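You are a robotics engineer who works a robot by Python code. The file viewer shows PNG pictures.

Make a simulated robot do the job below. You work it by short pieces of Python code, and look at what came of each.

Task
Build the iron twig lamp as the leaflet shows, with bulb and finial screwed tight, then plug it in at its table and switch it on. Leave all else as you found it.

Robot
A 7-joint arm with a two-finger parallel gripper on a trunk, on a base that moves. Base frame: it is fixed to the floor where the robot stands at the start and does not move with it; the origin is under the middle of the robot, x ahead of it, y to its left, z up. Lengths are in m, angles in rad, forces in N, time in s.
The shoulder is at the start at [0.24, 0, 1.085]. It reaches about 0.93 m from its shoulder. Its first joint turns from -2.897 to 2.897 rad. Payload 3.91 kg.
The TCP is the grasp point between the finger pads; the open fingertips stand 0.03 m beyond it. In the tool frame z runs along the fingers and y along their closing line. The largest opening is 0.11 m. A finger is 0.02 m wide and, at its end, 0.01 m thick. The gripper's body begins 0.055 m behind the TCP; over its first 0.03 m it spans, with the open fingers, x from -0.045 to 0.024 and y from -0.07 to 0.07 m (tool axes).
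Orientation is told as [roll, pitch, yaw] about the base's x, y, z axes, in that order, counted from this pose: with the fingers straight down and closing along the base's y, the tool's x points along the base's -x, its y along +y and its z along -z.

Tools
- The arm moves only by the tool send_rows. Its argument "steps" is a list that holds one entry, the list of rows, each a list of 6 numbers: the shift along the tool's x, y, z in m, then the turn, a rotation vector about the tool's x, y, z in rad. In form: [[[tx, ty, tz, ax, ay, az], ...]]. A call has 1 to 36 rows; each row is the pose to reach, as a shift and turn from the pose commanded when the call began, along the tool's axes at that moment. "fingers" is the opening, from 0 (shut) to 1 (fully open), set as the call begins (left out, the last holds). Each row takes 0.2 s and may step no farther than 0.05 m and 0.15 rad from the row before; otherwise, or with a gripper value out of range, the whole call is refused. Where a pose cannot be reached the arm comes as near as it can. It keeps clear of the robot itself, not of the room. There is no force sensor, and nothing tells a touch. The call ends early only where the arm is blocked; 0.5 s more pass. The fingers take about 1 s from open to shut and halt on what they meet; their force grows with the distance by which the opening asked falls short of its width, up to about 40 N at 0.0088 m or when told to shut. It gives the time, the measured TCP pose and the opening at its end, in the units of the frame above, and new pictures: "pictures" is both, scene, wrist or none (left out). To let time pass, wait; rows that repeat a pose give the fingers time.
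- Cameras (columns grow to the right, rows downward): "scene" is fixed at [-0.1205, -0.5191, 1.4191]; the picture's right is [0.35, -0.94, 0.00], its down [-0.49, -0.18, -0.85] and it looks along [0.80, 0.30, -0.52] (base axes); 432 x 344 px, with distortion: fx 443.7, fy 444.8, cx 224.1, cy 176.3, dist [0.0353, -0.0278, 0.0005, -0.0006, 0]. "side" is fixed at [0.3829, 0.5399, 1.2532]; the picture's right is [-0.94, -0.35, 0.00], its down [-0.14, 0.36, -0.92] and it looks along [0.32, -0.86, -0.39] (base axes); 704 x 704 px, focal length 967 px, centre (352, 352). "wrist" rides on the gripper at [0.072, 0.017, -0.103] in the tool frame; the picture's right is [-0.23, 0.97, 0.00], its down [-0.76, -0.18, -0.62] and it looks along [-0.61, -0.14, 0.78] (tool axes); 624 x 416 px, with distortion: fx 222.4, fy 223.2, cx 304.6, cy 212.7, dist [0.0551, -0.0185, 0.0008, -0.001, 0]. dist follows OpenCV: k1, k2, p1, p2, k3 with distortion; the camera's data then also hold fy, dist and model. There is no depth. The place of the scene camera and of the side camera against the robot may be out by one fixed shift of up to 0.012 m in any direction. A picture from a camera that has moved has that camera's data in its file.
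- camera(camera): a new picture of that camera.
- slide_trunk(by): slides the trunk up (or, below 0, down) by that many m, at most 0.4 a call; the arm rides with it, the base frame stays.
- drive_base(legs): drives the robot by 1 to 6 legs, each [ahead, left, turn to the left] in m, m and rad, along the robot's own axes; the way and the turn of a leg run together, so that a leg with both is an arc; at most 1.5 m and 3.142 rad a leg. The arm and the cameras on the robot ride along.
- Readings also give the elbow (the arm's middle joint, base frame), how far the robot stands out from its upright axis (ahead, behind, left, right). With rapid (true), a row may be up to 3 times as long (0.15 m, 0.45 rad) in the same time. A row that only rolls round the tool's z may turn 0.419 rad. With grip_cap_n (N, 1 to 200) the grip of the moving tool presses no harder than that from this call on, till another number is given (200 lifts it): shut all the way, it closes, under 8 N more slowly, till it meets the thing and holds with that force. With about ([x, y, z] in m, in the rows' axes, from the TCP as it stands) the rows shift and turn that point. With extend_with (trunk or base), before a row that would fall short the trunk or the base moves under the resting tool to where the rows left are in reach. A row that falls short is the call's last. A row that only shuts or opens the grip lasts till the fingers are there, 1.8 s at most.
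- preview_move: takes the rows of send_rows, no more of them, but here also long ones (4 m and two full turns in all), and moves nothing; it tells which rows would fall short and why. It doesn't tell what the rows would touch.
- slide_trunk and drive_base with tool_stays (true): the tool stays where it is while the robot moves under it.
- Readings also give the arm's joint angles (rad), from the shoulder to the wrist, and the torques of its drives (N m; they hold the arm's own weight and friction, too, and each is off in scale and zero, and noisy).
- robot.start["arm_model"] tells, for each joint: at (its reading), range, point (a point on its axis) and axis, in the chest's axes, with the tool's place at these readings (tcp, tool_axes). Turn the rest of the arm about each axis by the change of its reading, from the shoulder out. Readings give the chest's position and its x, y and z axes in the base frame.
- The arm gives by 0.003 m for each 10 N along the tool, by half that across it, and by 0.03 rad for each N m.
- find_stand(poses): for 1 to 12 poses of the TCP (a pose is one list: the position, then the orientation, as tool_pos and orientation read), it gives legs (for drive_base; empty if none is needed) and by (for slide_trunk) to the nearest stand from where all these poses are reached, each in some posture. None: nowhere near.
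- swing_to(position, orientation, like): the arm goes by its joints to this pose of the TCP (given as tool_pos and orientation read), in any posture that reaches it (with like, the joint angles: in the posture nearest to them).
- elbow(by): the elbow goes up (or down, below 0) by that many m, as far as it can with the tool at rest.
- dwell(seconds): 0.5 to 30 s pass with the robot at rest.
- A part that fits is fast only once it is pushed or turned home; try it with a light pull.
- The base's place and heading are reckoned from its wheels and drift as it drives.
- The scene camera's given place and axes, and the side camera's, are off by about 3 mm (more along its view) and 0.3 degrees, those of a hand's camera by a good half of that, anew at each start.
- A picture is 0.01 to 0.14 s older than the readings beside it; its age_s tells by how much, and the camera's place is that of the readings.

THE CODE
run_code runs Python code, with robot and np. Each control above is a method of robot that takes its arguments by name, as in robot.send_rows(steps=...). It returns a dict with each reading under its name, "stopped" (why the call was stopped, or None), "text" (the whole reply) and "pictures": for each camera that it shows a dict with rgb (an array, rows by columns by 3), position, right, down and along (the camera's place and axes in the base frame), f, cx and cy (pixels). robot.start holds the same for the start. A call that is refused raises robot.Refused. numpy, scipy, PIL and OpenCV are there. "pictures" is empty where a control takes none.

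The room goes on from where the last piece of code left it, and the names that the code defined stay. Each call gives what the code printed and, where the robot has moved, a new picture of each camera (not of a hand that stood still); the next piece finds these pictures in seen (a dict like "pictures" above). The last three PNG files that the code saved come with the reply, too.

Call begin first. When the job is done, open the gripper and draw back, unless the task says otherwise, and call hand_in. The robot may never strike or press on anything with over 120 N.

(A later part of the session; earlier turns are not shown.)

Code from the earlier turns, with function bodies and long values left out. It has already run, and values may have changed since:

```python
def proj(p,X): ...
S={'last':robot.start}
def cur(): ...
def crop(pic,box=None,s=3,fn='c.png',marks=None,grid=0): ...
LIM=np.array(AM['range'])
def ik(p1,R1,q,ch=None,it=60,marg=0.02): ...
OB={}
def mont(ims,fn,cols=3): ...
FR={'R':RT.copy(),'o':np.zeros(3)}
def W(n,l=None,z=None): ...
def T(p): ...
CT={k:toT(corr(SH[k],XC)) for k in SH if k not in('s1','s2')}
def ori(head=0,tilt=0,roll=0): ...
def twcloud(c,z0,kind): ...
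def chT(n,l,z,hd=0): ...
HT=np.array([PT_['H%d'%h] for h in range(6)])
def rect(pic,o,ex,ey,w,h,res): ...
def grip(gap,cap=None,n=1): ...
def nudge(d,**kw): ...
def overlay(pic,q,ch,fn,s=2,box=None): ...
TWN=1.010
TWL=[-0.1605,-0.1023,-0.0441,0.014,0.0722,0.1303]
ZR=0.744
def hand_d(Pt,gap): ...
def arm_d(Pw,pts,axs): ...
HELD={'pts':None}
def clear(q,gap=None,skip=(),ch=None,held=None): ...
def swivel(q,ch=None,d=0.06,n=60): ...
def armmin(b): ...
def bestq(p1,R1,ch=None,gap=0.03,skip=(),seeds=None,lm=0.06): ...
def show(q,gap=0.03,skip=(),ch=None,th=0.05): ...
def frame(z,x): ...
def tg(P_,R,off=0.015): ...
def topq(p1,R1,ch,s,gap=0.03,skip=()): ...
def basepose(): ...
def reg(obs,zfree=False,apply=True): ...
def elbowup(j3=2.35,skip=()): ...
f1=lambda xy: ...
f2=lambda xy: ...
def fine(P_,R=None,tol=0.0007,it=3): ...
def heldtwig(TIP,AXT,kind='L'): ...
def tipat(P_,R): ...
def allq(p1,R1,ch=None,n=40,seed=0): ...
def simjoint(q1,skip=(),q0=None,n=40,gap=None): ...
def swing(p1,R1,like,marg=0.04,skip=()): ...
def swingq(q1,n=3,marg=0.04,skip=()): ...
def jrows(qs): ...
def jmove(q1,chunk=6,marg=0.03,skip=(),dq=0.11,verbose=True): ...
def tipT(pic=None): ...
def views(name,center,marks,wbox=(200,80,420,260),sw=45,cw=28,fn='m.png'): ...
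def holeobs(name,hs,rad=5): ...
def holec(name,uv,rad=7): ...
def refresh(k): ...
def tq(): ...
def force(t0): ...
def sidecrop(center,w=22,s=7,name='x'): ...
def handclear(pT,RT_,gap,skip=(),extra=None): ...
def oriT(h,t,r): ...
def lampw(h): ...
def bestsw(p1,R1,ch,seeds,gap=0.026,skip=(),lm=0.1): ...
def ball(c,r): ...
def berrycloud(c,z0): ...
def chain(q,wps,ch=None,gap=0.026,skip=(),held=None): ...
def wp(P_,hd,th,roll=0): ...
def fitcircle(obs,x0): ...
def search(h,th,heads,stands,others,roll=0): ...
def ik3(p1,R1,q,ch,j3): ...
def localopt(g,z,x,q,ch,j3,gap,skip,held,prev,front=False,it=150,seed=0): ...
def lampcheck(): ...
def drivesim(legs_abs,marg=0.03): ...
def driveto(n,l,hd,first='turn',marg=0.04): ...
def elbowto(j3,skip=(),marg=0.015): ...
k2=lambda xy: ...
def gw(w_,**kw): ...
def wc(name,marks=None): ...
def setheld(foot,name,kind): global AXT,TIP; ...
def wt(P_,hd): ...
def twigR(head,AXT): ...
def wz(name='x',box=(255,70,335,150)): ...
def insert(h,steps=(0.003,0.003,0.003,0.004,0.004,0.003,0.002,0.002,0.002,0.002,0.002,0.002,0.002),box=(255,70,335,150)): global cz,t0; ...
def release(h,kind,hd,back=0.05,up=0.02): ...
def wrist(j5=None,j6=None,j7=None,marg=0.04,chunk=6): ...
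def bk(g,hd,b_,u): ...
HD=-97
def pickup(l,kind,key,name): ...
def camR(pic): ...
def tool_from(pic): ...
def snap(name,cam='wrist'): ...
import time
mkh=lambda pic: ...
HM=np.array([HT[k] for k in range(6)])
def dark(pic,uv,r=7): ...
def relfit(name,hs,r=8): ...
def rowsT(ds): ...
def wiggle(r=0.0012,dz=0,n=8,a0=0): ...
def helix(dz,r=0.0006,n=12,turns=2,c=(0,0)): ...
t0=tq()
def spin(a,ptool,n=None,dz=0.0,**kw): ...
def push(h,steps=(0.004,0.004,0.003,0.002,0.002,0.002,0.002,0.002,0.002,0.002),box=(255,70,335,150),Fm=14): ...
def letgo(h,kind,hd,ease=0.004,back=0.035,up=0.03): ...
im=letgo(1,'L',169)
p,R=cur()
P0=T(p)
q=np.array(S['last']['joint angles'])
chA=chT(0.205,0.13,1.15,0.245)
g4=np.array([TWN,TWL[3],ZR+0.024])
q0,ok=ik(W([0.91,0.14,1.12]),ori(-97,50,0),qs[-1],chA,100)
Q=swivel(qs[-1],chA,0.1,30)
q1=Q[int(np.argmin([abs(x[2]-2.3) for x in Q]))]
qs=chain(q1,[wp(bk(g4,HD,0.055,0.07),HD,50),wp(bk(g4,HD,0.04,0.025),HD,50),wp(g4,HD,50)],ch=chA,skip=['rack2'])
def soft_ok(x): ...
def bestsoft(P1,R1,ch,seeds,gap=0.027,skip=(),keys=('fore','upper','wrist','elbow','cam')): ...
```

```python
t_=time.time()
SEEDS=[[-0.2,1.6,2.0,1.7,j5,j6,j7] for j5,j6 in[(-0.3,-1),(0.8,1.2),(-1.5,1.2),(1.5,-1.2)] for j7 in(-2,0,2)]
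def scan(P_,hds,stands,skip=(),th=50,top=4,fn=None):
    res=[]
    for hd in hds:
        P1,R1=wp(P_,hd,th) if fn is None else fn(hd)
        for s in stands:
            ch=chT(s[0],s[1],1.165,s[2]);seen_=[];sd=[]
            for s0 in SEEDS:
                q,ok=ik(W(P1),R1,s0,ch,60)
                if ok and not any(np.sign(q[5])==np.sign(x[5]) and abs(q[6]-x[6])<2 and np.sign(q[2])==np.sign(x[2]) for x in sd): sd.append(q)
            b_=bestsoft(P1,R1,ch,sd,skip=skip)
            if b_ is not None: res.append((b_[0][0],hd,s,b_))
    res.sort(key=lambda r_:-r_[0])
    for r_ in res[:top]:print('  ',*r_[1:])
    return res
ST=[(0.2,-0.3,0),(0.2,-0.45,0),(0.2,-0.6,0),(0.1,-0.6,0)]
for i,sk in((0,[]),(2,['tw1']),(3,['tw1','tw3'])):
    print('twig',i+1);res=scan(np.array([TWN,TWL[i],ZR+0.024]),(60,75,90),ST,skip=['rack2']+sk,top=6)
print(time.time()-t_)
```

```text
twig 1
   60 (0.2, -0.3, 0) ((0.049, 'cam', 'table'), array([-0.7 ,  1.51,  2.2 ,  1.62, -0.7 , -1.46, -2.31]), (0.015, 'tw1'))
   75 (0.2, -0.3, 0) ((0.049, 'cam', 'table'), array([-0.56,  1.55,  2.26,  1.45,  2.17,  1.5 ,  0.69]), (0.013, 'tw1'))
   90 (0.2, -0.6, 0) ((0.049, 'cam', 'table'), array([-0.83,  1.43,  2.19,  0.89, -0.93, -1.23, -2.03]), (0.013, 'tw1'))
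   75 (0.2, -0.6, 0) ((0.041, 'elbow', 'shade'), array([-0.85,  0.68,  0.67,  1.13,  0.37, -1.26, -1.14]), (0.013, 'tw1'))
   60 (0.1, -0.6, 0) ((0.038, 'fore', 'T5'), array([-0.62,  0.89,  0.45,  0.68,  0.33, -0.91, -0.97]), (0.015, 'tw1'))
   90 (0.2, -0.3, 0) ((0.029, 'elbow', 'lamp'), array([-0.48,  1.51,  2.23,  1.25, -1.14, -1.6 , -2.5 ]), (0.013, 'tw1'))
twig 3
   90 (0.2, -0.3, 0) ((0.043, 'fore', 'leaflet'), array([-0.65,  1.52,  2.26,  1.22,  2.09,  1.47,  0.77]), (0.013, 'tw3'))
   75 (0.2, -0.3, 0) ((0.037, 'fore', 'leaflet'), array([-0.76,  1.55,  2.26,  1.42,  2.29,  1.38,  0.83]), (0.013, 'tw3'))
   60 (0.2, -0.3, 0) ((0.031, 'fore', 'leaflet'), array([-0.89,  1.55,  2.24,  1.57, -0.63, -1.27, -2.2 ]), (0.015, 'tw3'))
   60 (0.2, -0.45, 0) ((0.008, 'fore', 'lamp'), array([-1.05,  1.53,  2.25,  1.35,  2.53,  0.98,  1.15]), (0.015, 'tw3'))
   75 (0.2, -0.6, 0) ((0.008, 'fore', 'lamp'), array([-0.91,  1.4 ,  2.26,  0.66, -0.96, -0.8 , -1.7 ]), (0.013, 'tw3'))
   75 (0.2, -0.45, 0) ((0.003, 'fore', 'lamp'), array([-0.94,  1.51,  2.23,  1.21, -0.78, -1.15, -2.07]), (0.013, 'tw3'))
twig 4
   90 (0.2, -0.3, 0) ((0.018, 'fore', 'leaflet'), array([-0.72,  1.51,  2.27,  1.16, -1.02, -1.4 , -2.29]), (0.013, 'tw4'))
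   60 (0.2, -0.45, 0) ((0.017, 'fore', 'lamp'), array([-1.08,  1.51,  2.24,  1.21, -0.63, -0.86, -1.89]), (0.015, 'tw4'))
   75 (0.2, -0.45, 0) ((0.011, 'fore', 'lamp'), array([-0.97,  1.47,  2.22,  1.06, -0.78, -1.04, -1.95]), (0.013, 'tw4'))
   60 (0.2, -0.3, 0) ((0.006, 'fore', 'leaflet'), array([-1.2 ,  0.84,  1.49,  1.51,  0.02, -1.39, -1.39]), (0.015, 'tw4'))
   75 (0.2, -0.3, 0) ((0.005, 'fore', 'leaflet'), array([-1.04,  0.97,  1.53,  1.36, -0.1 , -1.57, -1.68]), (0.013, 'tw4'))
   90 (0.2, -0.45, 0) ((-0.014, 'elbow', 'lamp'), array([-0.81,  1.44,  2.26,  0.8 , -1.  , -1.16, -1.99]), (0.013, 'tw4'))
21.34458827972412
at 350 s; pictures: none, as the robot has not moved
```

```python
t_=time.time()
for h,hds,sts,sk in((0,(135,150,165),[(0.2,-0.3,0),(0.2,-0.4,0),(0.2,-0.15,0)],['tw1']),(4,(45,60,75,90),[(0.2,-0.45,0),(0.1,-0.45,0),(0.05,-0.6,0),(0.02,-0.35,0)],[]),(2,(-45,-60,-75),[(0.2,0.13,0.245),(0.1,0.1,0),(0.0,0.1,0),(0.0,-0.05,0)],[])):
    print('H',h)
    for hd in hds:
        P1,R1=wp(HT[h]+[0,0,0.024],hd,50);print('  hand',hd,{k:v for k,v in handclear(P1,oriT(hd,50,0),0.027).items() if v[0]<0.05})
    res=scan(HT[h]+[0,0,0.024],hds,sts,skip=sk,top=7)
print(time.time()-t_)
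```

```text
H 0
  hand 135 {'finger': (0.014, 'T5'), 'body': (-0.008, 'T5')}
  hand 150 {'finger': (0.023, 'T5'), 'body': (0.003, 'T5')}
  hand 165 {'finger': (0.029, 'T5'), 'body': (0.02, 'T5')}
   165 (0.2, -0.3, 0) ((0.074, 'cam', 'table'), array([ 0.57,  1.61, -2.24,  1.58,  2.44, -1.37, -2.28]), (0.02, 'T5'))
   165 (0.2, -0.4, 0) ((0.074, 'cam', 'table'), array([ 0.35,  1.6 , -2.23,  1.51,  2.55, -1.29, -2.2 ]), (0.02, 'T5'))
   150 (0.2, -0.3, 0) ((0.071, 'wrist', 'T5'), array([ 0.68,  1.61, -2.24,  1.65,  2.51, -1.22, -2.16]), (0.003, 'T5'))
   150 (0.2, -0.4, 0) ((0.071, 'wrist', 'T5'), array([ 0.5 ,  1.56, -2.18,  1.61,  2.53, -1.14, -2.02]), (0.003, 'T5'))
   150 (0.2, -0.15, 0) ((0.071, 'fore', 'leaflet'), array([-0.35,  1.62,  2.26,  1.57, -2.12, -1.64,  2.65]), (0.003, 'T5'))
   135 (0.2, -0.3, 0) ((0.056, 'wrist', 'T5'), array([ 0.8 ,  1.62, -2.25,  1.75,  2.56, -1.05, -2.04]), (-0.008, 'T5'))
   135 (0.2, -0.4, 0) ((0.056, 'wrist', 'T5'), array([ 0.62,  1.57, -2.19,  1.73,  2.55, -0.94, -1.88]), (-0.008, 'T5'))
H 4
  hand 45 {'finger': (0.029, 'L3'), 'body': (0.02, 'L3')}
  hand 60 {'finger': (0.029, 'T5'), 'body': (0.035, 'T5')}
  hand 75 {'finger': (0.029, 'T5'), 'body': (0.02, 'T5')}
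  hand 90 {'finger': (0.023, 'T5'), 'body': (0.003, 'T5'), 'wrist': (0.045, 'shade')}
   45 (0.05, -0.6, 0) ((0.074, 'cam', 'table'), array([-2.22,  0.48,  1.86,  2.11,  0.02, -1.21, -0.65]), (0.02, 'L3'))
   45 (0.02, -0.35, 0) ((0.074, 'cam', 'table'), array([-1.93,  0.33,  2.23,  2.22,  0.52, -1.6 , -1.03]), (0.02, 'L3'))
   60 (0.05, -0.6, 0) ((0.074, 'cam', 'table'), array([-2.09,  0.35,  1.76,  2.07,  0.28, -1.38, -0.81]), (0.035, 'T5'))
   75 (0.05, -0.6, 0) ((0.06, 'fore', 'shade'), array([-1.78,  0.29,  1.51,  1.99,  0.46, -1.56, -1.  ]), (0.02, 'T5'))
   90 (0.05, -0.6, 0) ((0.044, 'fore', 'shade'), array([-1.28,  1.48,  2.12,  1.87, -0.65, -1.69, -2.38]), (0.003, 'T5'))
   90 (0.02, -0.35, 0) ((0.042, 'fore', 'shade'), array([ 1.24,  0.39, -1.27,  1.85, -1.88,  1.69,  1.95]), (0.003, 'T5'))
H 2
  hand -45 {'finger': (0.029, 'L3'), 'body': (0.019, 'L3'), 'cam': (0.033, 'finial')}
  hand -60 {'finger': (0.028, 'L3'), 'body': (0.035, 'L3'), 'cam': (0.022, 'finial'), 'wrist': (0.027, 'harp')}
  hand -75 {'finger': (0.029, 'T1'), 'body': (0.02, 'T1'), 'cam': (0.041, 'finial'), 'wrist': (0.023, 'harp')}
   -45 (0.0, 0.1, 0) ((0.033, 'cam', 'finial'), array([-1.17,  0.42,  1.83,  2.1 , -0.38, -1.08, -0.07]), (0.019, 'L3'))
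   -45 (0.0, -0.05, 0) ((0.033, 'cam', 'finial'), array([-1.46,  0.88,  1.99,  2.17, -0.74, -0.8 , -0.05]), (0.019, 'L3'))
   -60 (0.0, -0.05, 0) ((0.018, 'fore', 'harp'), array([-1.01,  1.59,  2.26,  2.07, -0.48, -0.12, -0.8 ]), (0.035, 'L3'))
   -75 (0.0, 0.1, 0) ((0.017, 'fore', 'harp'), array([-0.58,  1.63,  2.26,  1.92, -0.26, -0.07, -1.16]), (0.02, 'T1'))
   -75 (0.1, 0.1, 0) ((0.016, 'fore', 'harp'), array([-0.73,  1.51,  2.26,  2.2 , -0.26, -0.33, -0.99]), (0.02, 'T1'))
   -60 (0.0, 0.1, 0) ((0.014, 'fore', 'harp'), array([-0.6 ,  1.58,  2.24,  2.03, -0.09, -0.39, -1.44]), (0.035, 'L3'))
   -75 (0.0, -0.05, 0) ((0.014, 'fore', 'harp'), array([-0.97,  1.62,  2.26,  1.94,  0.51,  0.22, -1.68]), (0.02, 'T1'))
15.371405839920044
at 350 s; pictures: none, as the robot has not moved
```

```python
q=np.array(S['last']['joint angles']);g1=np.array([TWN,TWL[0],ZR+0.024]);print(basepose(),q)
for s in((0.204,-0.148,0),(0.2,-0.24,0),(0.2,-0.3,0)):
    ch=chT(s[0],s[1],1.15,s[2]);print(s)
    for hd in(75,90):
        for nm,w_ in(('pick',wp(g1,hd,50)),):
            print(' ',hd,bestsoft(*w_,ch,[[-0.56,1.55,2.26,1.45,2.17,1.5,0.69]],skip=['rack2']))
    print('  H0',bestsoft(*wp(HT[0]+[0,0,0.024],168,50),ch,[[-0.6,1.7,2.2,1.7,0.86,1.5,-0.6]],skip=['tw1']))
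    print('  tw3',bestsoft(*wp(np.array([TWN,TWL[2],ZR+0.024]),85,50),ch,[[-0.56,1.55,2.26,1.45,2.17,1.5,0.69]],skip=['tw1','rack2']))
```

```text
(np.float64(0.20112018754618938), np.float64(-0.15042298150192068), np.float64(0.0005721762809721698)) [-0.654  2.107  1.936  1.587  0.552  2.    -0.578]
(0.204, -0.148, 0)
  75 ((0.049, 'cam', 'table'), array([-0.29,  1.5 ,  2.15,  1.37,  2.07,  1.69,  0.61]), (0.013, 'tw1'))
  90 ((0.049, 'cam', 'table'), array([-0.17,  1.52,  2.23,  1.15,  1.81,  1.7 ,  0.52]), (0.013, 'tw1'))
  H0 ((0.041, 'fore', 'leaflet'), array([-0.46,  1.65,  2.24,  1.58,  0.86,  1.57, -0.64]), (0.023, 'T5'))
  tw3 ((0.011, 'fore', 'leaflet'), array([-0.45,  1.56,  2.23,  1.35,  2.01,  1.61,  0.61]), (0.013, 'tw3'))
(0.2, -0.24, 0)
  75 ((0.049, 'cam', 'table'), array([-0.53,  1.46,  2.09,  1.45,  2.26,  1.68,  0.72]), (0.013, 'tw1'))
  90 ((0.045, 'elbow', 'lamp'), array([-0.36,  1.55,  2.24,  1.25,  1.9 ,  1.64,  0.58]), (0.013, 'tw1'))
  H0 ((0.055, 'fore', 'leaflet'), array([-0.64,  1.66,  2.25,  1.6 ,  0.97,  1.62, -0.52]), (0.023, 'T5'))
  tw3 ((0.023, 'fore', 'leaflet'), array([-0.61,  1.56,  2.24,  1.35,  2.1 ,  1.53,  0.72]), (0.013, 'tw3'))
(0.2, -0.3, 0)
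  75 ((0.049, 'cam', 'table'), array([-0.57,  1.58,  2.25,  1.48,  2.16,  1.52,  0.7 ]), (0.013, 'tw1'))
  90 ((0.029, 'elbow', 'lamp'), array([-0.48,  1.55,  2.23,  1.28,  1.98,  1.6 ,  0.63]), (0.013, 'tw1'))
  H0 ((0.066, 'fore', 'leaflet'), array([-0.76,  1.65,  2.24,  1.59,  1.06,  1.68, -0.44]), (0.023, 'T5'))
  tw3 ((0.034, 'fore', 'leaflet'), array([-0.71,  1.55,  2.22,  1.32,  2.16,  1.47,  0.8 ]), (0.013, 'tw3'))
at 350 s; pictures: none, as the robot has not moved
```

```python
HD=85
wps=[(np.array([0.86,-0.22,1.06]),ori(160,30,0)),(np.array([0.93,-0.27,1.02]),ori(120,30,0)),(np.array([0.99,-0.27,0.96]),ori(HD,42,0)),wp(bk(g1,HD,0.07,0.09),HD,50),wp(bk(g1,HD,0.04,0.025),HD,50),wp(g1,HD,50)]
qs=chain(q,wps,gap=0.027,skip=['rack2'])
```

```text
ok   [ 0.86 -0.22  1.06] [-0.61  2.12  1.86  1.68  0.76  1.71 -0.54] elb [0.72 0.   1.33] {}
ok   [ 0.93 -0.27  1.02] [-0.31  1.98  1.92  1.47  1.13  1.81  0.03] elb [ 0.77 -0.08  1.28] {}
ok   [ 0.99 -0.27  0.96] [-0.14  1.9   2.1   1.4   1.51  1.77  0.54] elb [ 0.79 -0.13  1.25] {}
ok   [ 1.003 -0.243  0.869] [-0.07  1.73  2.25  1.28  1.64  1.74  0.52] elb [ 0.8  -0.15  1.19] {}
ok   [ 1.005 -0.213  0.804] [-0.08  1.63  2.31  1.22  1.7   1.65  0.51] elb [ 0.8  -0.14  1.15] {'finger': (0.018, 'tw1')}
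ok   [ 1.009 -0.173  0.779] [-0.14  1.6   2.35  1.23  1.74  1.59  0.52] elb [ 0.8  -0.12  1.14] {'finger': (0.005, 'tw1'), 'body': (0.013, 'tw1')}
at 350 s; pictures: none, as the robot has not moved
```

```python
for w_ in wps[:4]: gw(w_,marg=0.025)
robot.dwell(seconds=0.5)
pw=snap('b1a');RK=np.array([[TWN,l,ZR] for l in TWL]+[[TWN,TWL[0],ZR+0.035]]);u=proj(pw,RK);print(np.round(u,1))
crop(pw,(220,20,400,200),5.5,'m.png',u,10)
```

```text
[ 0.858 -0.22   1.062] [-0.634, 2.009, 1.747, 1.682, 0.841, 1.803, -0.618] {}
[ 0.929 -0.272  1.018] [-0.337, 1.895, 1.822, 1.471, 1.211, 1.89, -0.01] {}
[ 0.992 -0.269  0.959] [-0.161, 1.871, 2.059, 1.398, 1.545, 1.791, 0.546] {}
[ 1.001 -0.244  0.867] [-0.079, 1.714, 2.218, 1.274, 1.665, 1.765, 0.525] {}
[[290.9  72.1]
 [305.2 102.2]
 [314.4 121.5]
 [320.7 134.8]
 [325.5 144.7]
 [329.1 152.3]
 [297.7 109.6]]
at 356 s; pictures: scene, wrist, side, m.png
```

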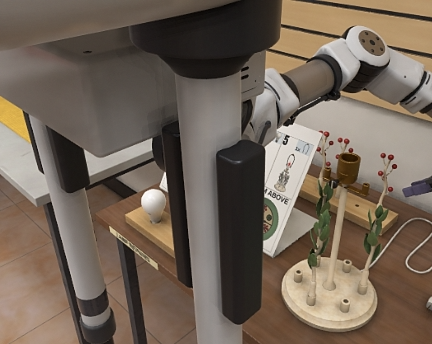

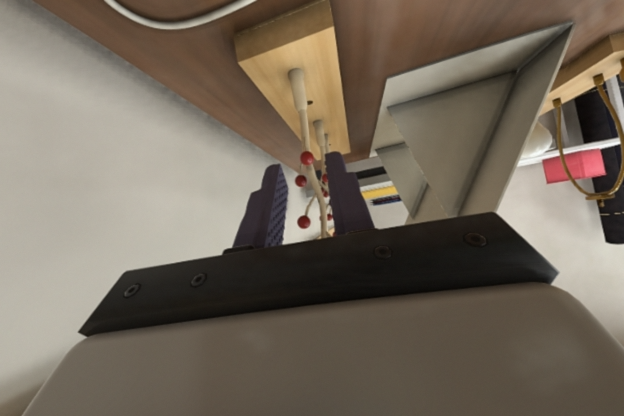

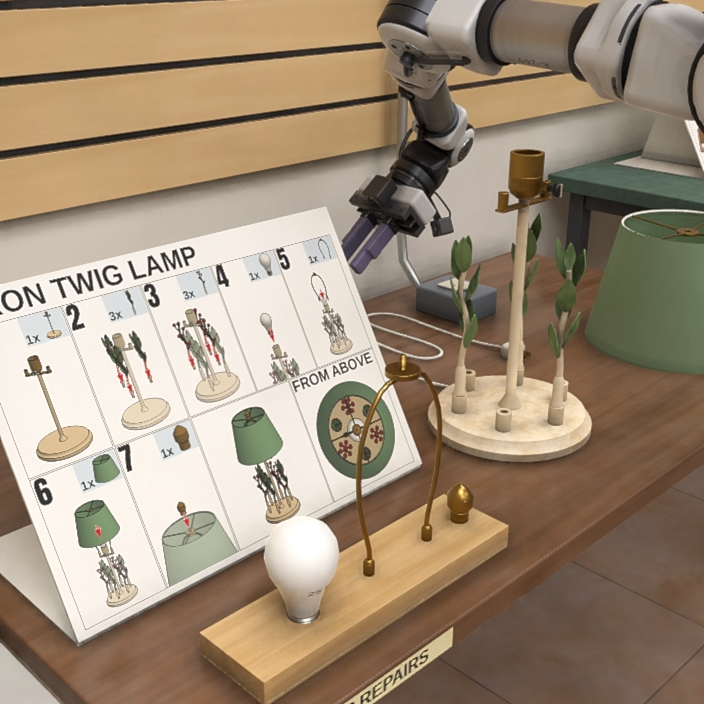

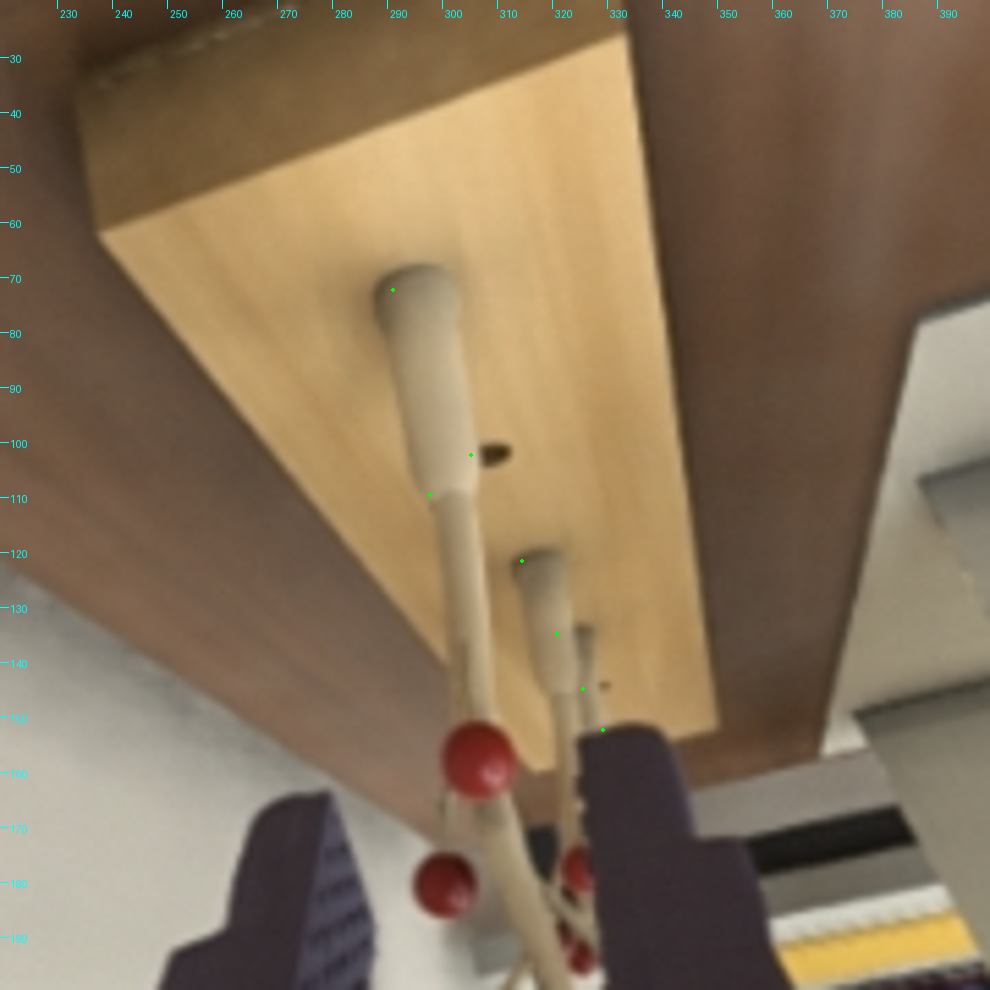

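```python
FRL={k:v.copy() for k,v in FR.items()}
obs=[('b1a',[TWN,TWL[0],ZR],(295.6,72.6)),('b1a',[TWN,TWL[1],ZR],(309.2,102.0)),('b1a',[TWN,TWL[2],ZR],(317.6,121.5)),('b1a',[TWN,TWL[4],ZR],(329.3,144.2))]
reg(obs)
gw(wp(bk(g1,HD,0.04,0.025),HD,50),skip=['rack2'],marg=0.008);robot.dwell(seconds=0.5)
pw=snap('b1b');u=proj(pw,RK);print(np.round(u,1))
crop(pw,(240,80,380,220),7,'m.png',u,10)
```

```text
reg mm/mrad [ 4.7 -2.7 -0.  -9.2] res [ 0.  -0.  -0.   0.2  0.3 -0.3 -0.7  0.2]
[ 1.006 -0.213  0.807] [-0.11, 1.621, 2.278, 1.241, 1.726, 1.676, 0.503] {'finger': (0.017, 'tw1')}
[[300.6 124.9]
 [314.4 146. ]
 [322.8 158.9]
 [328.5 167.5]
 [332.6 173.7]
 [335.7 178.4]
 [308.1 168.1]]
at 358 s; pictures: scene, wrist, side, m.png
```

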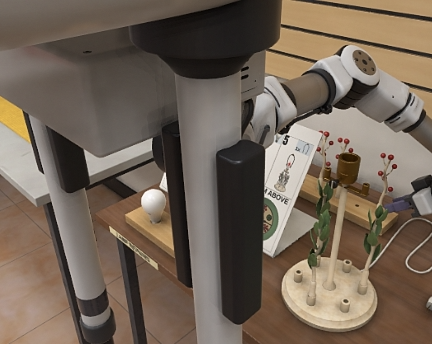

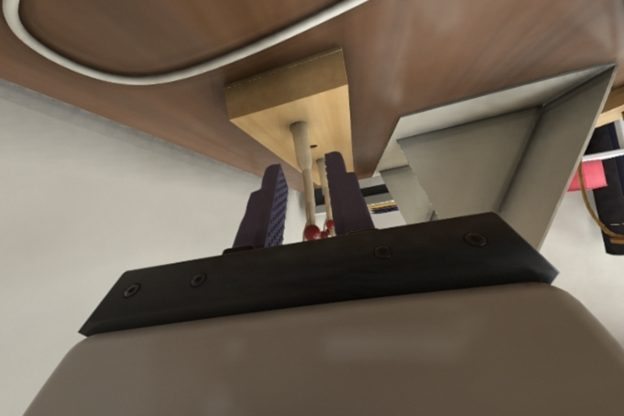

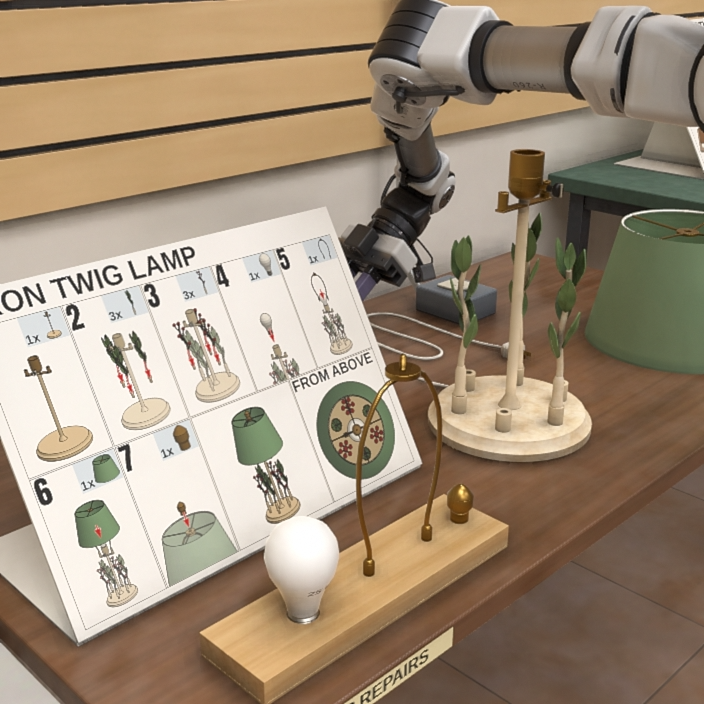

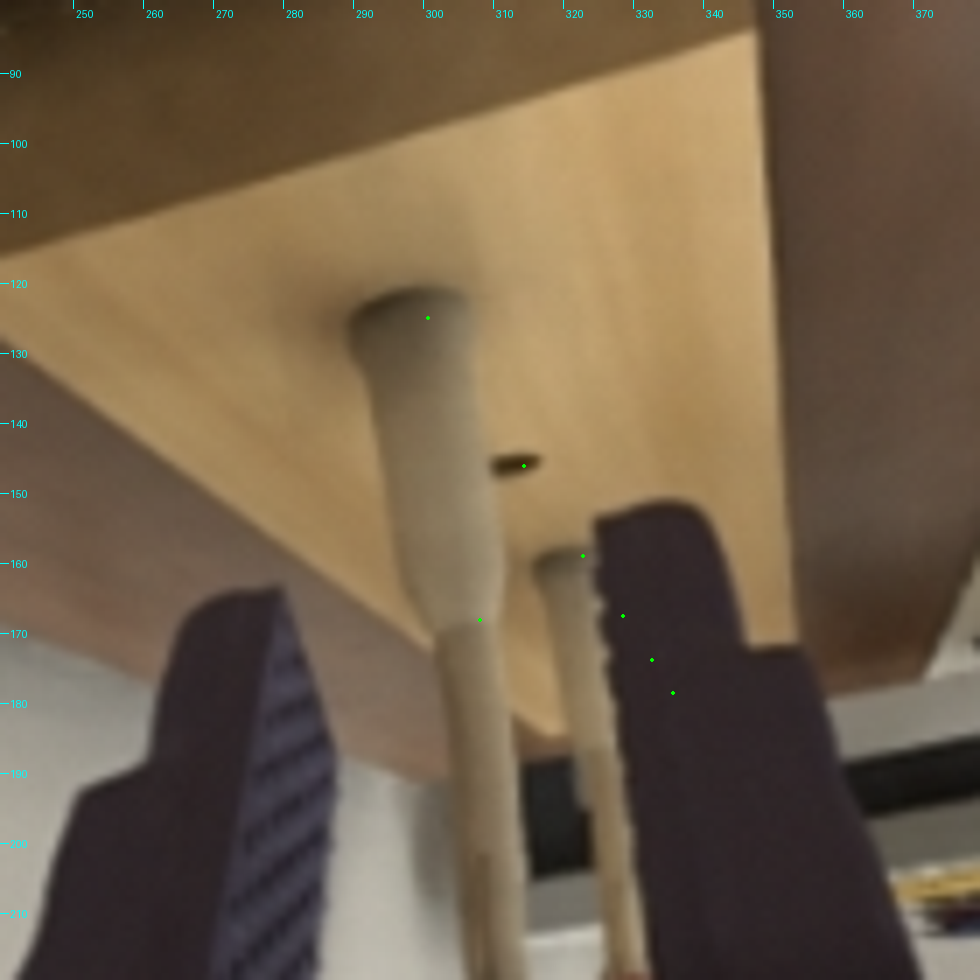

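```python
reg([('b1b',[TWN,TWL[0],ZR],(298.2,125.0)),('b1b',[TWN,TWL[1],ZR],(312.8,145.8)),('b1b',[TWN,TWL[0],ZR+0.035],(306.0,168.0))])
d=wp(g1,HD,50)[0]-CT['b1b']['toolT'][0];print(d)
nudge(d,step=0.012);robot.dwell(seconds=0.5)
pw=snap('b1c');u=proj(pw,RK);print(np.round(u,1),pw['toolT'][0]-wp(g1,HD,50)[0])
mont([crop(pw,(250,110,370,240),6,None,u,10),crop(CT['p5b'],(250,110,370,240),6,None,None,10)],'m.png',2)
```

```text
reg mm/mrad [-1.5  1.3  0.  -0.7] res [ 0.1 -0.2 -0.   0.2 -0.1  0.2]
[ 0.0056  0.0389 -0.0282]
[[302.6 144.2]
 [318.7 164.1]
 [327.5 174.9]
 [333.  181.7]
 [336.8 186.3]
 [339.6 189.7]
 [312.4 200.8]] [ 0.0027  0.0008 -0.0016]
at 360 s; pictures: scene, wrist, side, m.png
```

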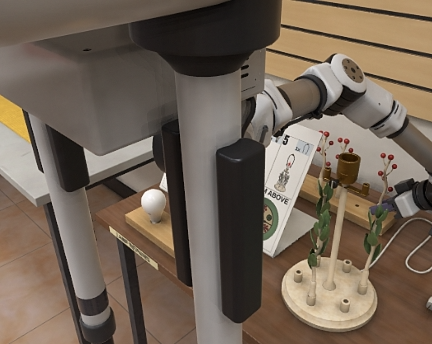

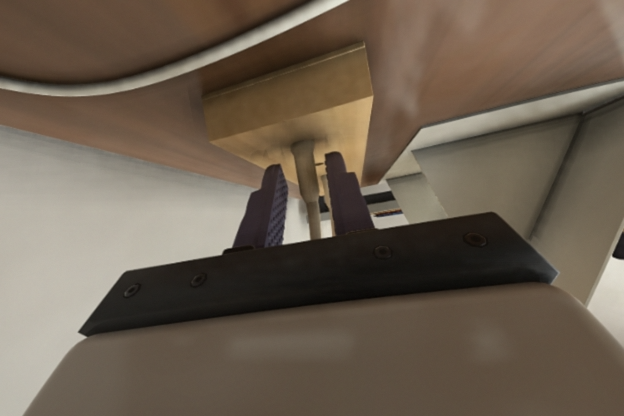

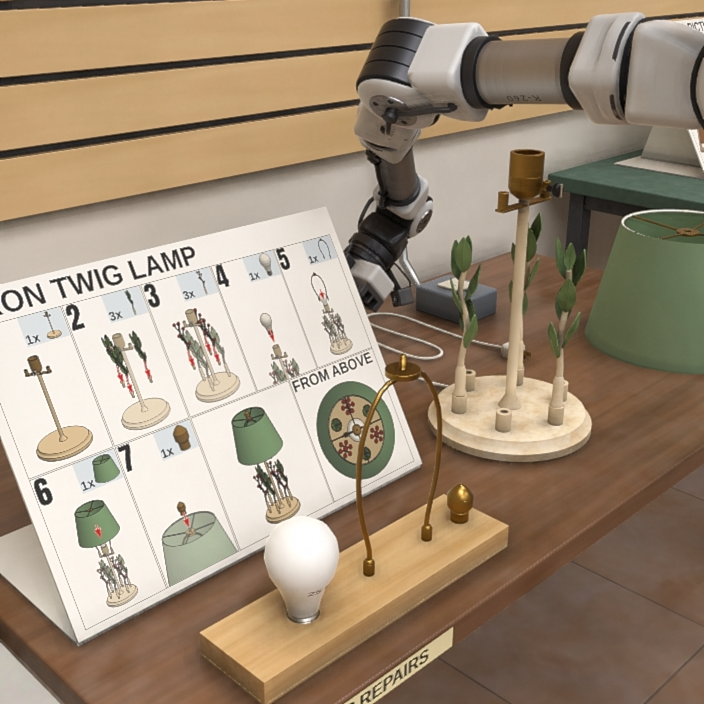

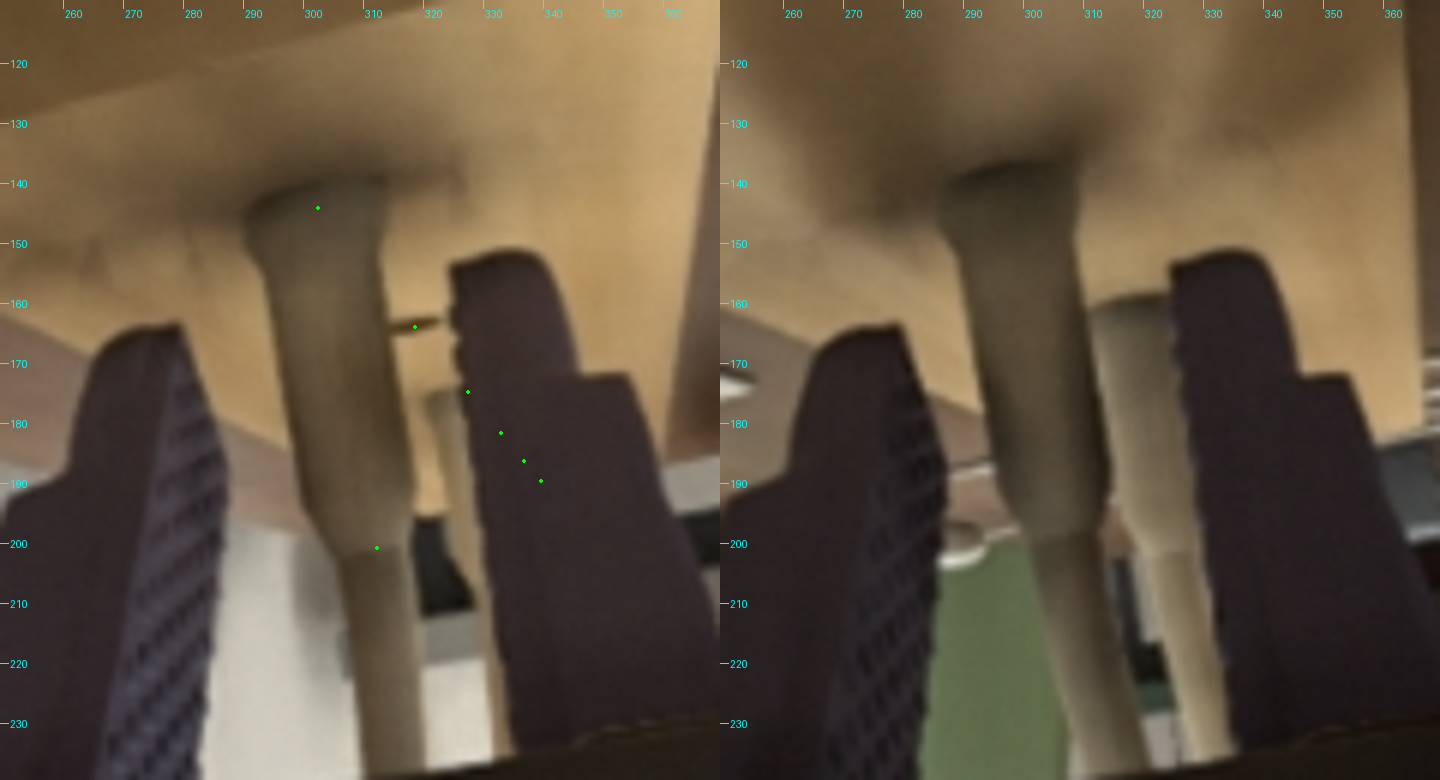

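```python
nudge([-0.0021,0,0.0008]);robot.dwell(seconds=0.5)
def pickup(l,kind,key,name):
    r=grip(0,cap=5);print(r['finger_gap']);r=grip(0,cap=35,n=3);print(r['finger_gap'])
    snap(name);setheld([TWN,l,ZR],name,kind);OB.pop(key)
    box=(250,60,370,240);ims=[crop(CT[name],box,3,None)];t0=tq()
    for dz in(0.005,0.008,0.015):
        nudge([0,0,dz],step=0.005);F=force(t0)[0];print(dz,F,S['last']['finger_gap'],clear(np.array(S['last']['joint angles']))['fore']);pic=snap(name+'u')
        ims.append(crop(pic,box,3,None,mkh(pic)))
        if abs(F[2])>12: print('pull high');break
    mont(ims,'m.png',4)
pickup(TWL[0],'B','tw1','b1d')
crop(CT['b1du'],(260,85,340,205),7,'a.png',mkh(CT['b1du']),10)
```

```text
0.012
0.011
TIP [0.0326 0.     0.0455] [-0.7649  0.     -0.6442]
0.005 [-0.1 -0.2 -0.3] 0.011 (0.088, 'leaflet')
0.008 [ 0.3 -0.4  0.2] 0.011 (0.092, 'leaflet')
0.015 [-0.4  0.1 -0.3] 0.011 (0.099, 'leaflet')
at 367 s; pictures: scene, wrist, side, m.png, a.png
```

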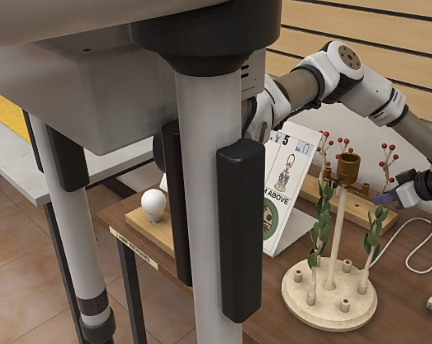

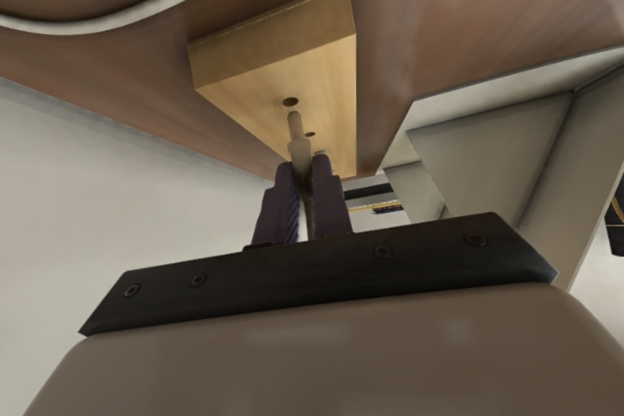

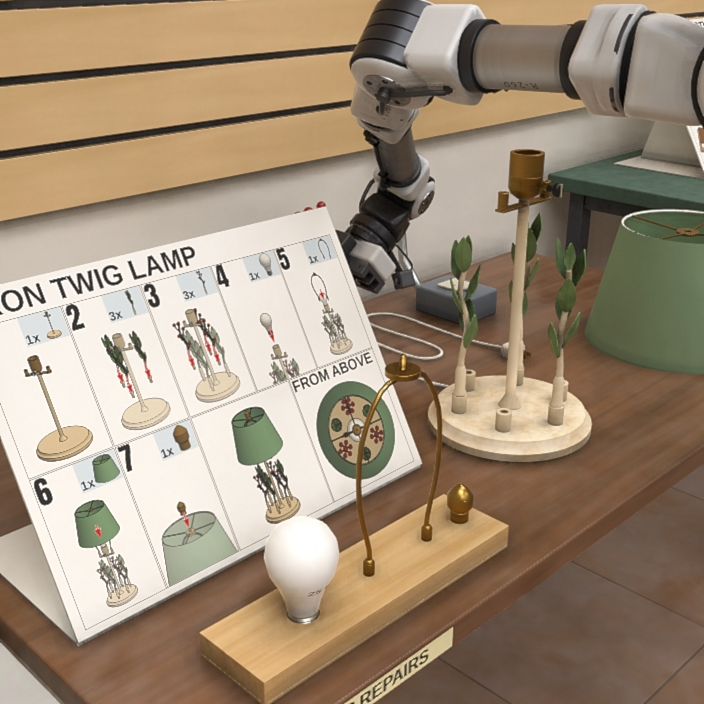

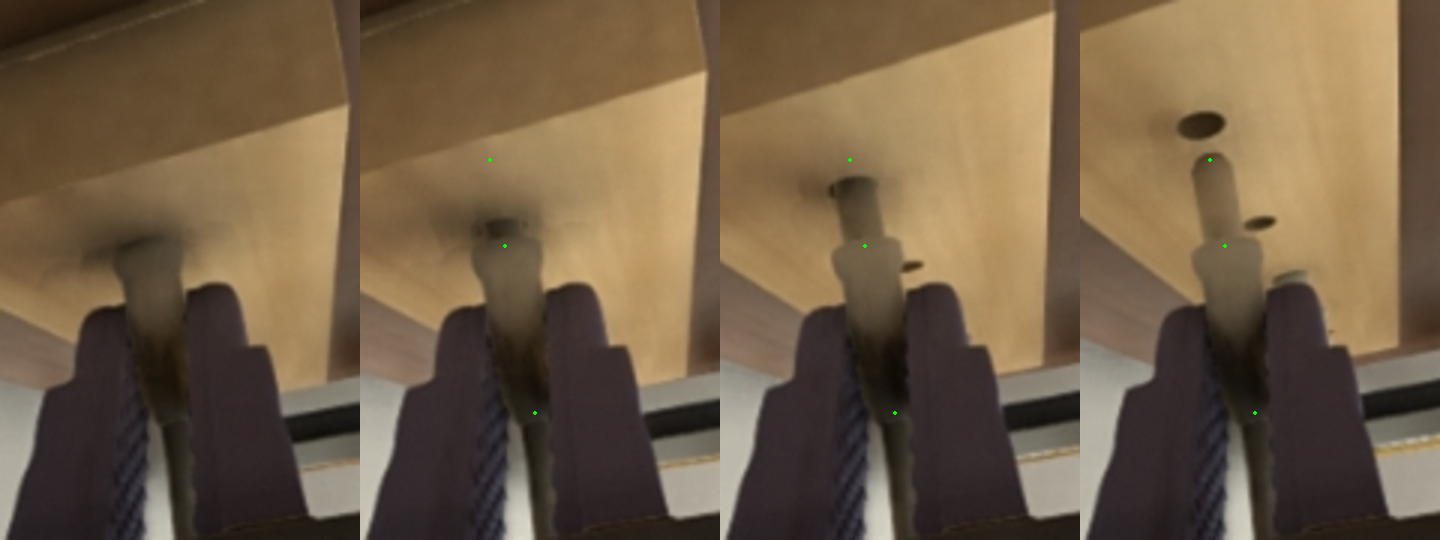

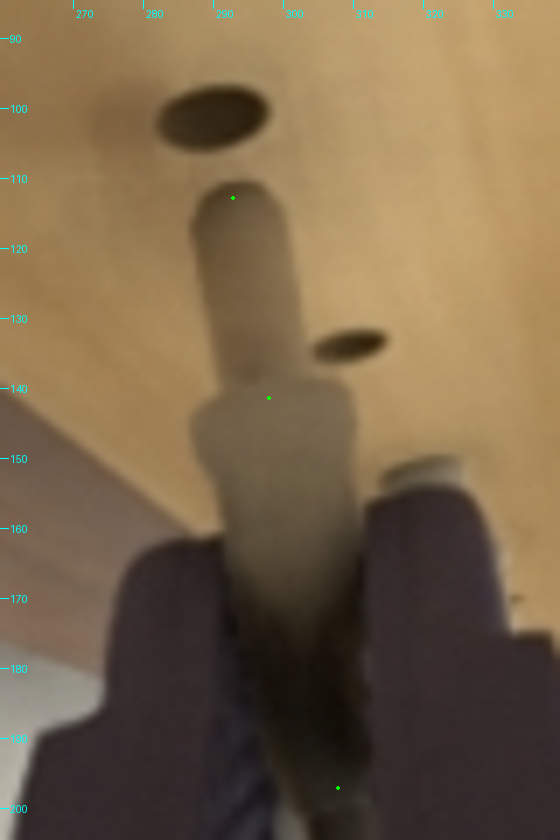

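```python
FRR={k:v.copy() for k,v in FR.items()};FR.update({k:v.copy() for k,v in FRL.items()})
q=np.array(S['last']['joint angles']);hd=173
wps=[wt([1.0,-0.175,0.80],85),wt([0.94,-0.22,0.80],115),wt([0.87,-0.22,0.80],150),wt([0.83,-0.214,0.80],hd),wt([0.805,-0.212,0.785],hd),wt(HT[0]+[0,0,0.006],hd),wt(HT[0]+[0,0,-0.018],hd)]
qs=chain(q,wps,gap=0.011,held=HELD['pts'],skip=['rack2'])
```

```text
ok   [ 0.999 -0.189  0.854] [-0.2   1.72  2.23  1.37  1.73  1.71  0.52] elb [ 0.8  -0.1   1.18] {}
ok   [ 0.946 -0.233  0.854] [-0.14  1.62  2.13  1.19  1.43  1.94  0.16] elb [ 0.8  -0.13  1.15] {}
ok   [ 0.882 -0.227  0.854] [-0.32  1.57  2.04  1.28  1.1   1.94 -0.39] elb [ 0.79 -0.06  1.14] {}
ok   [ 0.844 -0.216  0.854] [-0.52  1.57  2.    1.44  0.93  1.8  -0.72] elb [0.77 0.   1.13] {}
ok   [ 0.819 -0.214  0.839] [-0.56  1.56  2.03  1.53  0.94  1.74 -0.75] elb [0.76 0.01 1.13] {'fore': (0.031, 'leaflet'), 'held': (0.033, 'T5')}
ok   [ 0.794 -0.213  0.829] [-0.59  1.55  2.04  1.61  0.96  1.69 -0.79] elb [0.76 0.03 1.13] {'finger': (0.023, 'T5'), 'body': (0.029, 'T5'), 'fore': (0.025, 'leaflet'), 'held': (0.018, 'T5')}
ok   [ 0.794 -0.213  0.805] [-0.57  1.51  2.07  1.58  0.99  1.67 -0.77] elb [0.76 0.02 1.11] {'finger': (0.03, 'T5'), 'body': (0.029, 'T5'), 'fore': (0.007, 'leaflet'), 'held': (0.018, 'T5')}
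at 367 s; pictures: none, as the robot has not moved
```

```python
for w_ in wps[:4]: gw(w_,marg=0.02,skip=['rack2'])
elbowto(2.25);hd=171
gw(wt([0.805,-0.212,0.787],hd),marg=0.02);robot.dwell(seconds=0.5)
pw=snap('j1');u=proj(pw,HM);print(np.round(u,1))
crop(pw,(220,60,400,170),7,'m.png',u,10)
```

```text
[ 1.    -0.187  0.854] [-0.202, 1.716, 2.234, 1.372, 1.726, 1.712, 0.518] {}
[ 0.945 -0.233  0.854] [-0.133, 1.639, 2.154, 1.211, 1.405, 1.92, 0.155] {}
[ 0.882 -0.227  0.855] [-0.298, 1.576, 2.096, 1.26, 1.072, 1.887, -0.365] {}
[ 0.844 -0.215  0.854] [-0.487, 1.574, 2.07, 1.414, 0.908, 1.754, -0.675] {}
elbow by 0.039 min clearance 0.057 [-0.4   1.7   2.25  1.41  0.75  1.64 -0.57]
   None [-0.398, 1.705, 2.265, 1.414, 0.735, 1.634, -0.565]
[ 0.818 -0.215  0.841] [-0.438, 1.676, 2.241, 1.504, 0.798, 1.599, -0.614] {'held': (0.032, 'T5')}
[[297.5 102.9]
 [252.9 137.3]
 [280.6 153.7]
 [329.9 148.7]
 [375.7 126.9]
 [376.8  98.5]]
at 375 s; pictures: scene, wrist, side, m.png
```

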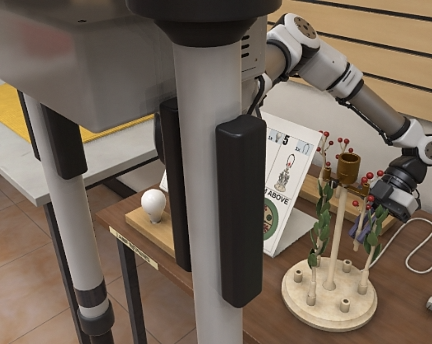

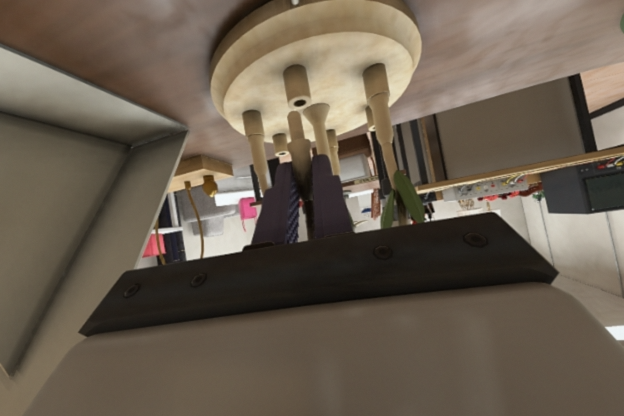

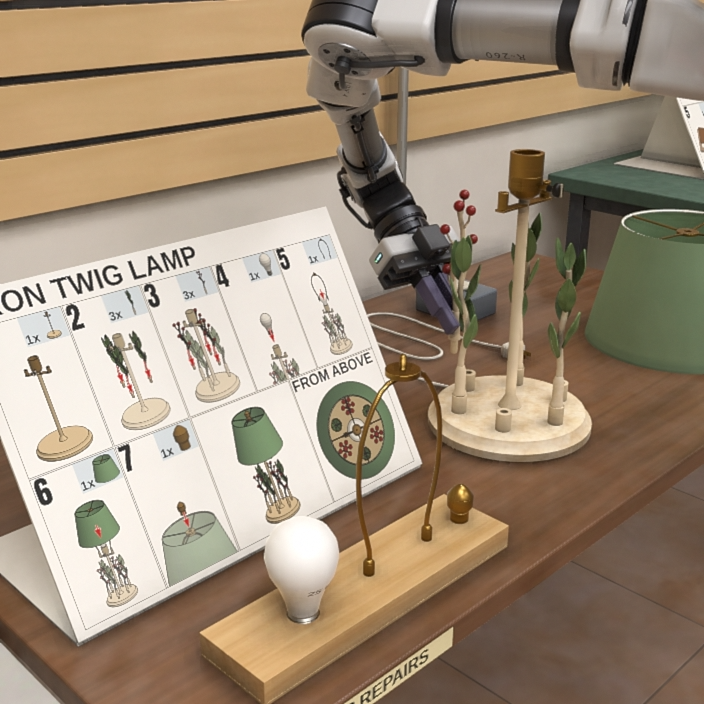

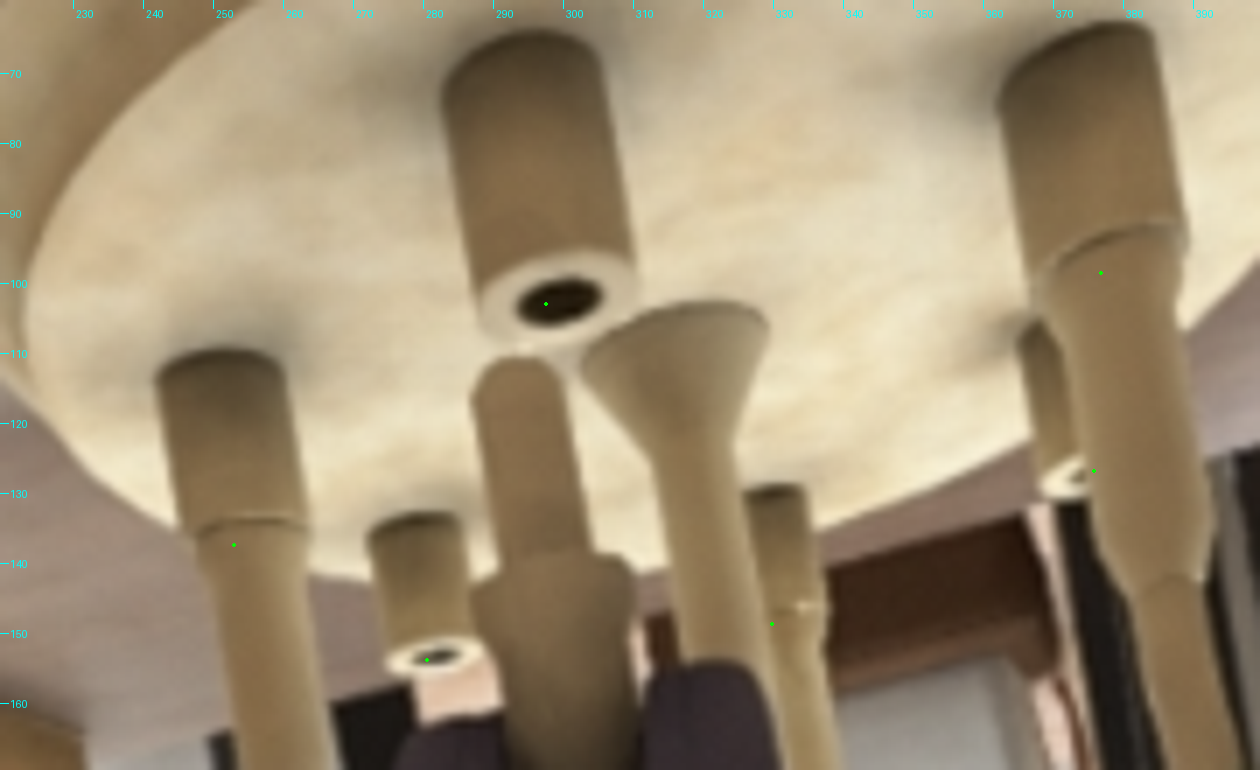

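```python
d,uv=relfit('j1',[0,2],7)
tp=tipT(CT['j1'])[0];dd=HT[0]+d+[0,0,0.005]-tp;print(dd)
nudge([dd[0]*0.5,dd[1]*0.5,dd[2]*0.7],step=0.01);nudge([dd[0]*0.5,dd[1]*0.5,dd[2]*0.3],step=0.01);robot.dwell(seconds=0.5)
views('j2',HT[0],np.array([HT[0]]),wbox=(270,85,320,135),sw=16,cw=14);print(clear(np.array(S['last']['joint angles'])))
```

```text
holes [[299.3, 102.6], [276.2, 159.3]] d mm [25.9 -7.5 14.2] res [-0.2  0.   3.4 -0.1]
[ 0.0036 -0.006   0.0023]
(np.float64(453.0), np.float64(356.0), np.float64(485.0), np.float64(388.0)) 19.6875
(np.float64(333.0), np.float64(247.0), np.float64(361.0), np.float64(275.0)) 22.5
{'finger': (0.033, 'T5'), 'body': (0.056, 'T5'), 'cam': (0.107, 'rack2'), 'wrist': (0.116, 'T5'), 'upper': (0.166, 'lamp'), 'elbow': (0.154, 'leaflet'), 'fore': (0.077, 'leaflet'), 'held': (0.03, 'T5')}
at 377 s; pictures: scene, wrist, side, m.png
```

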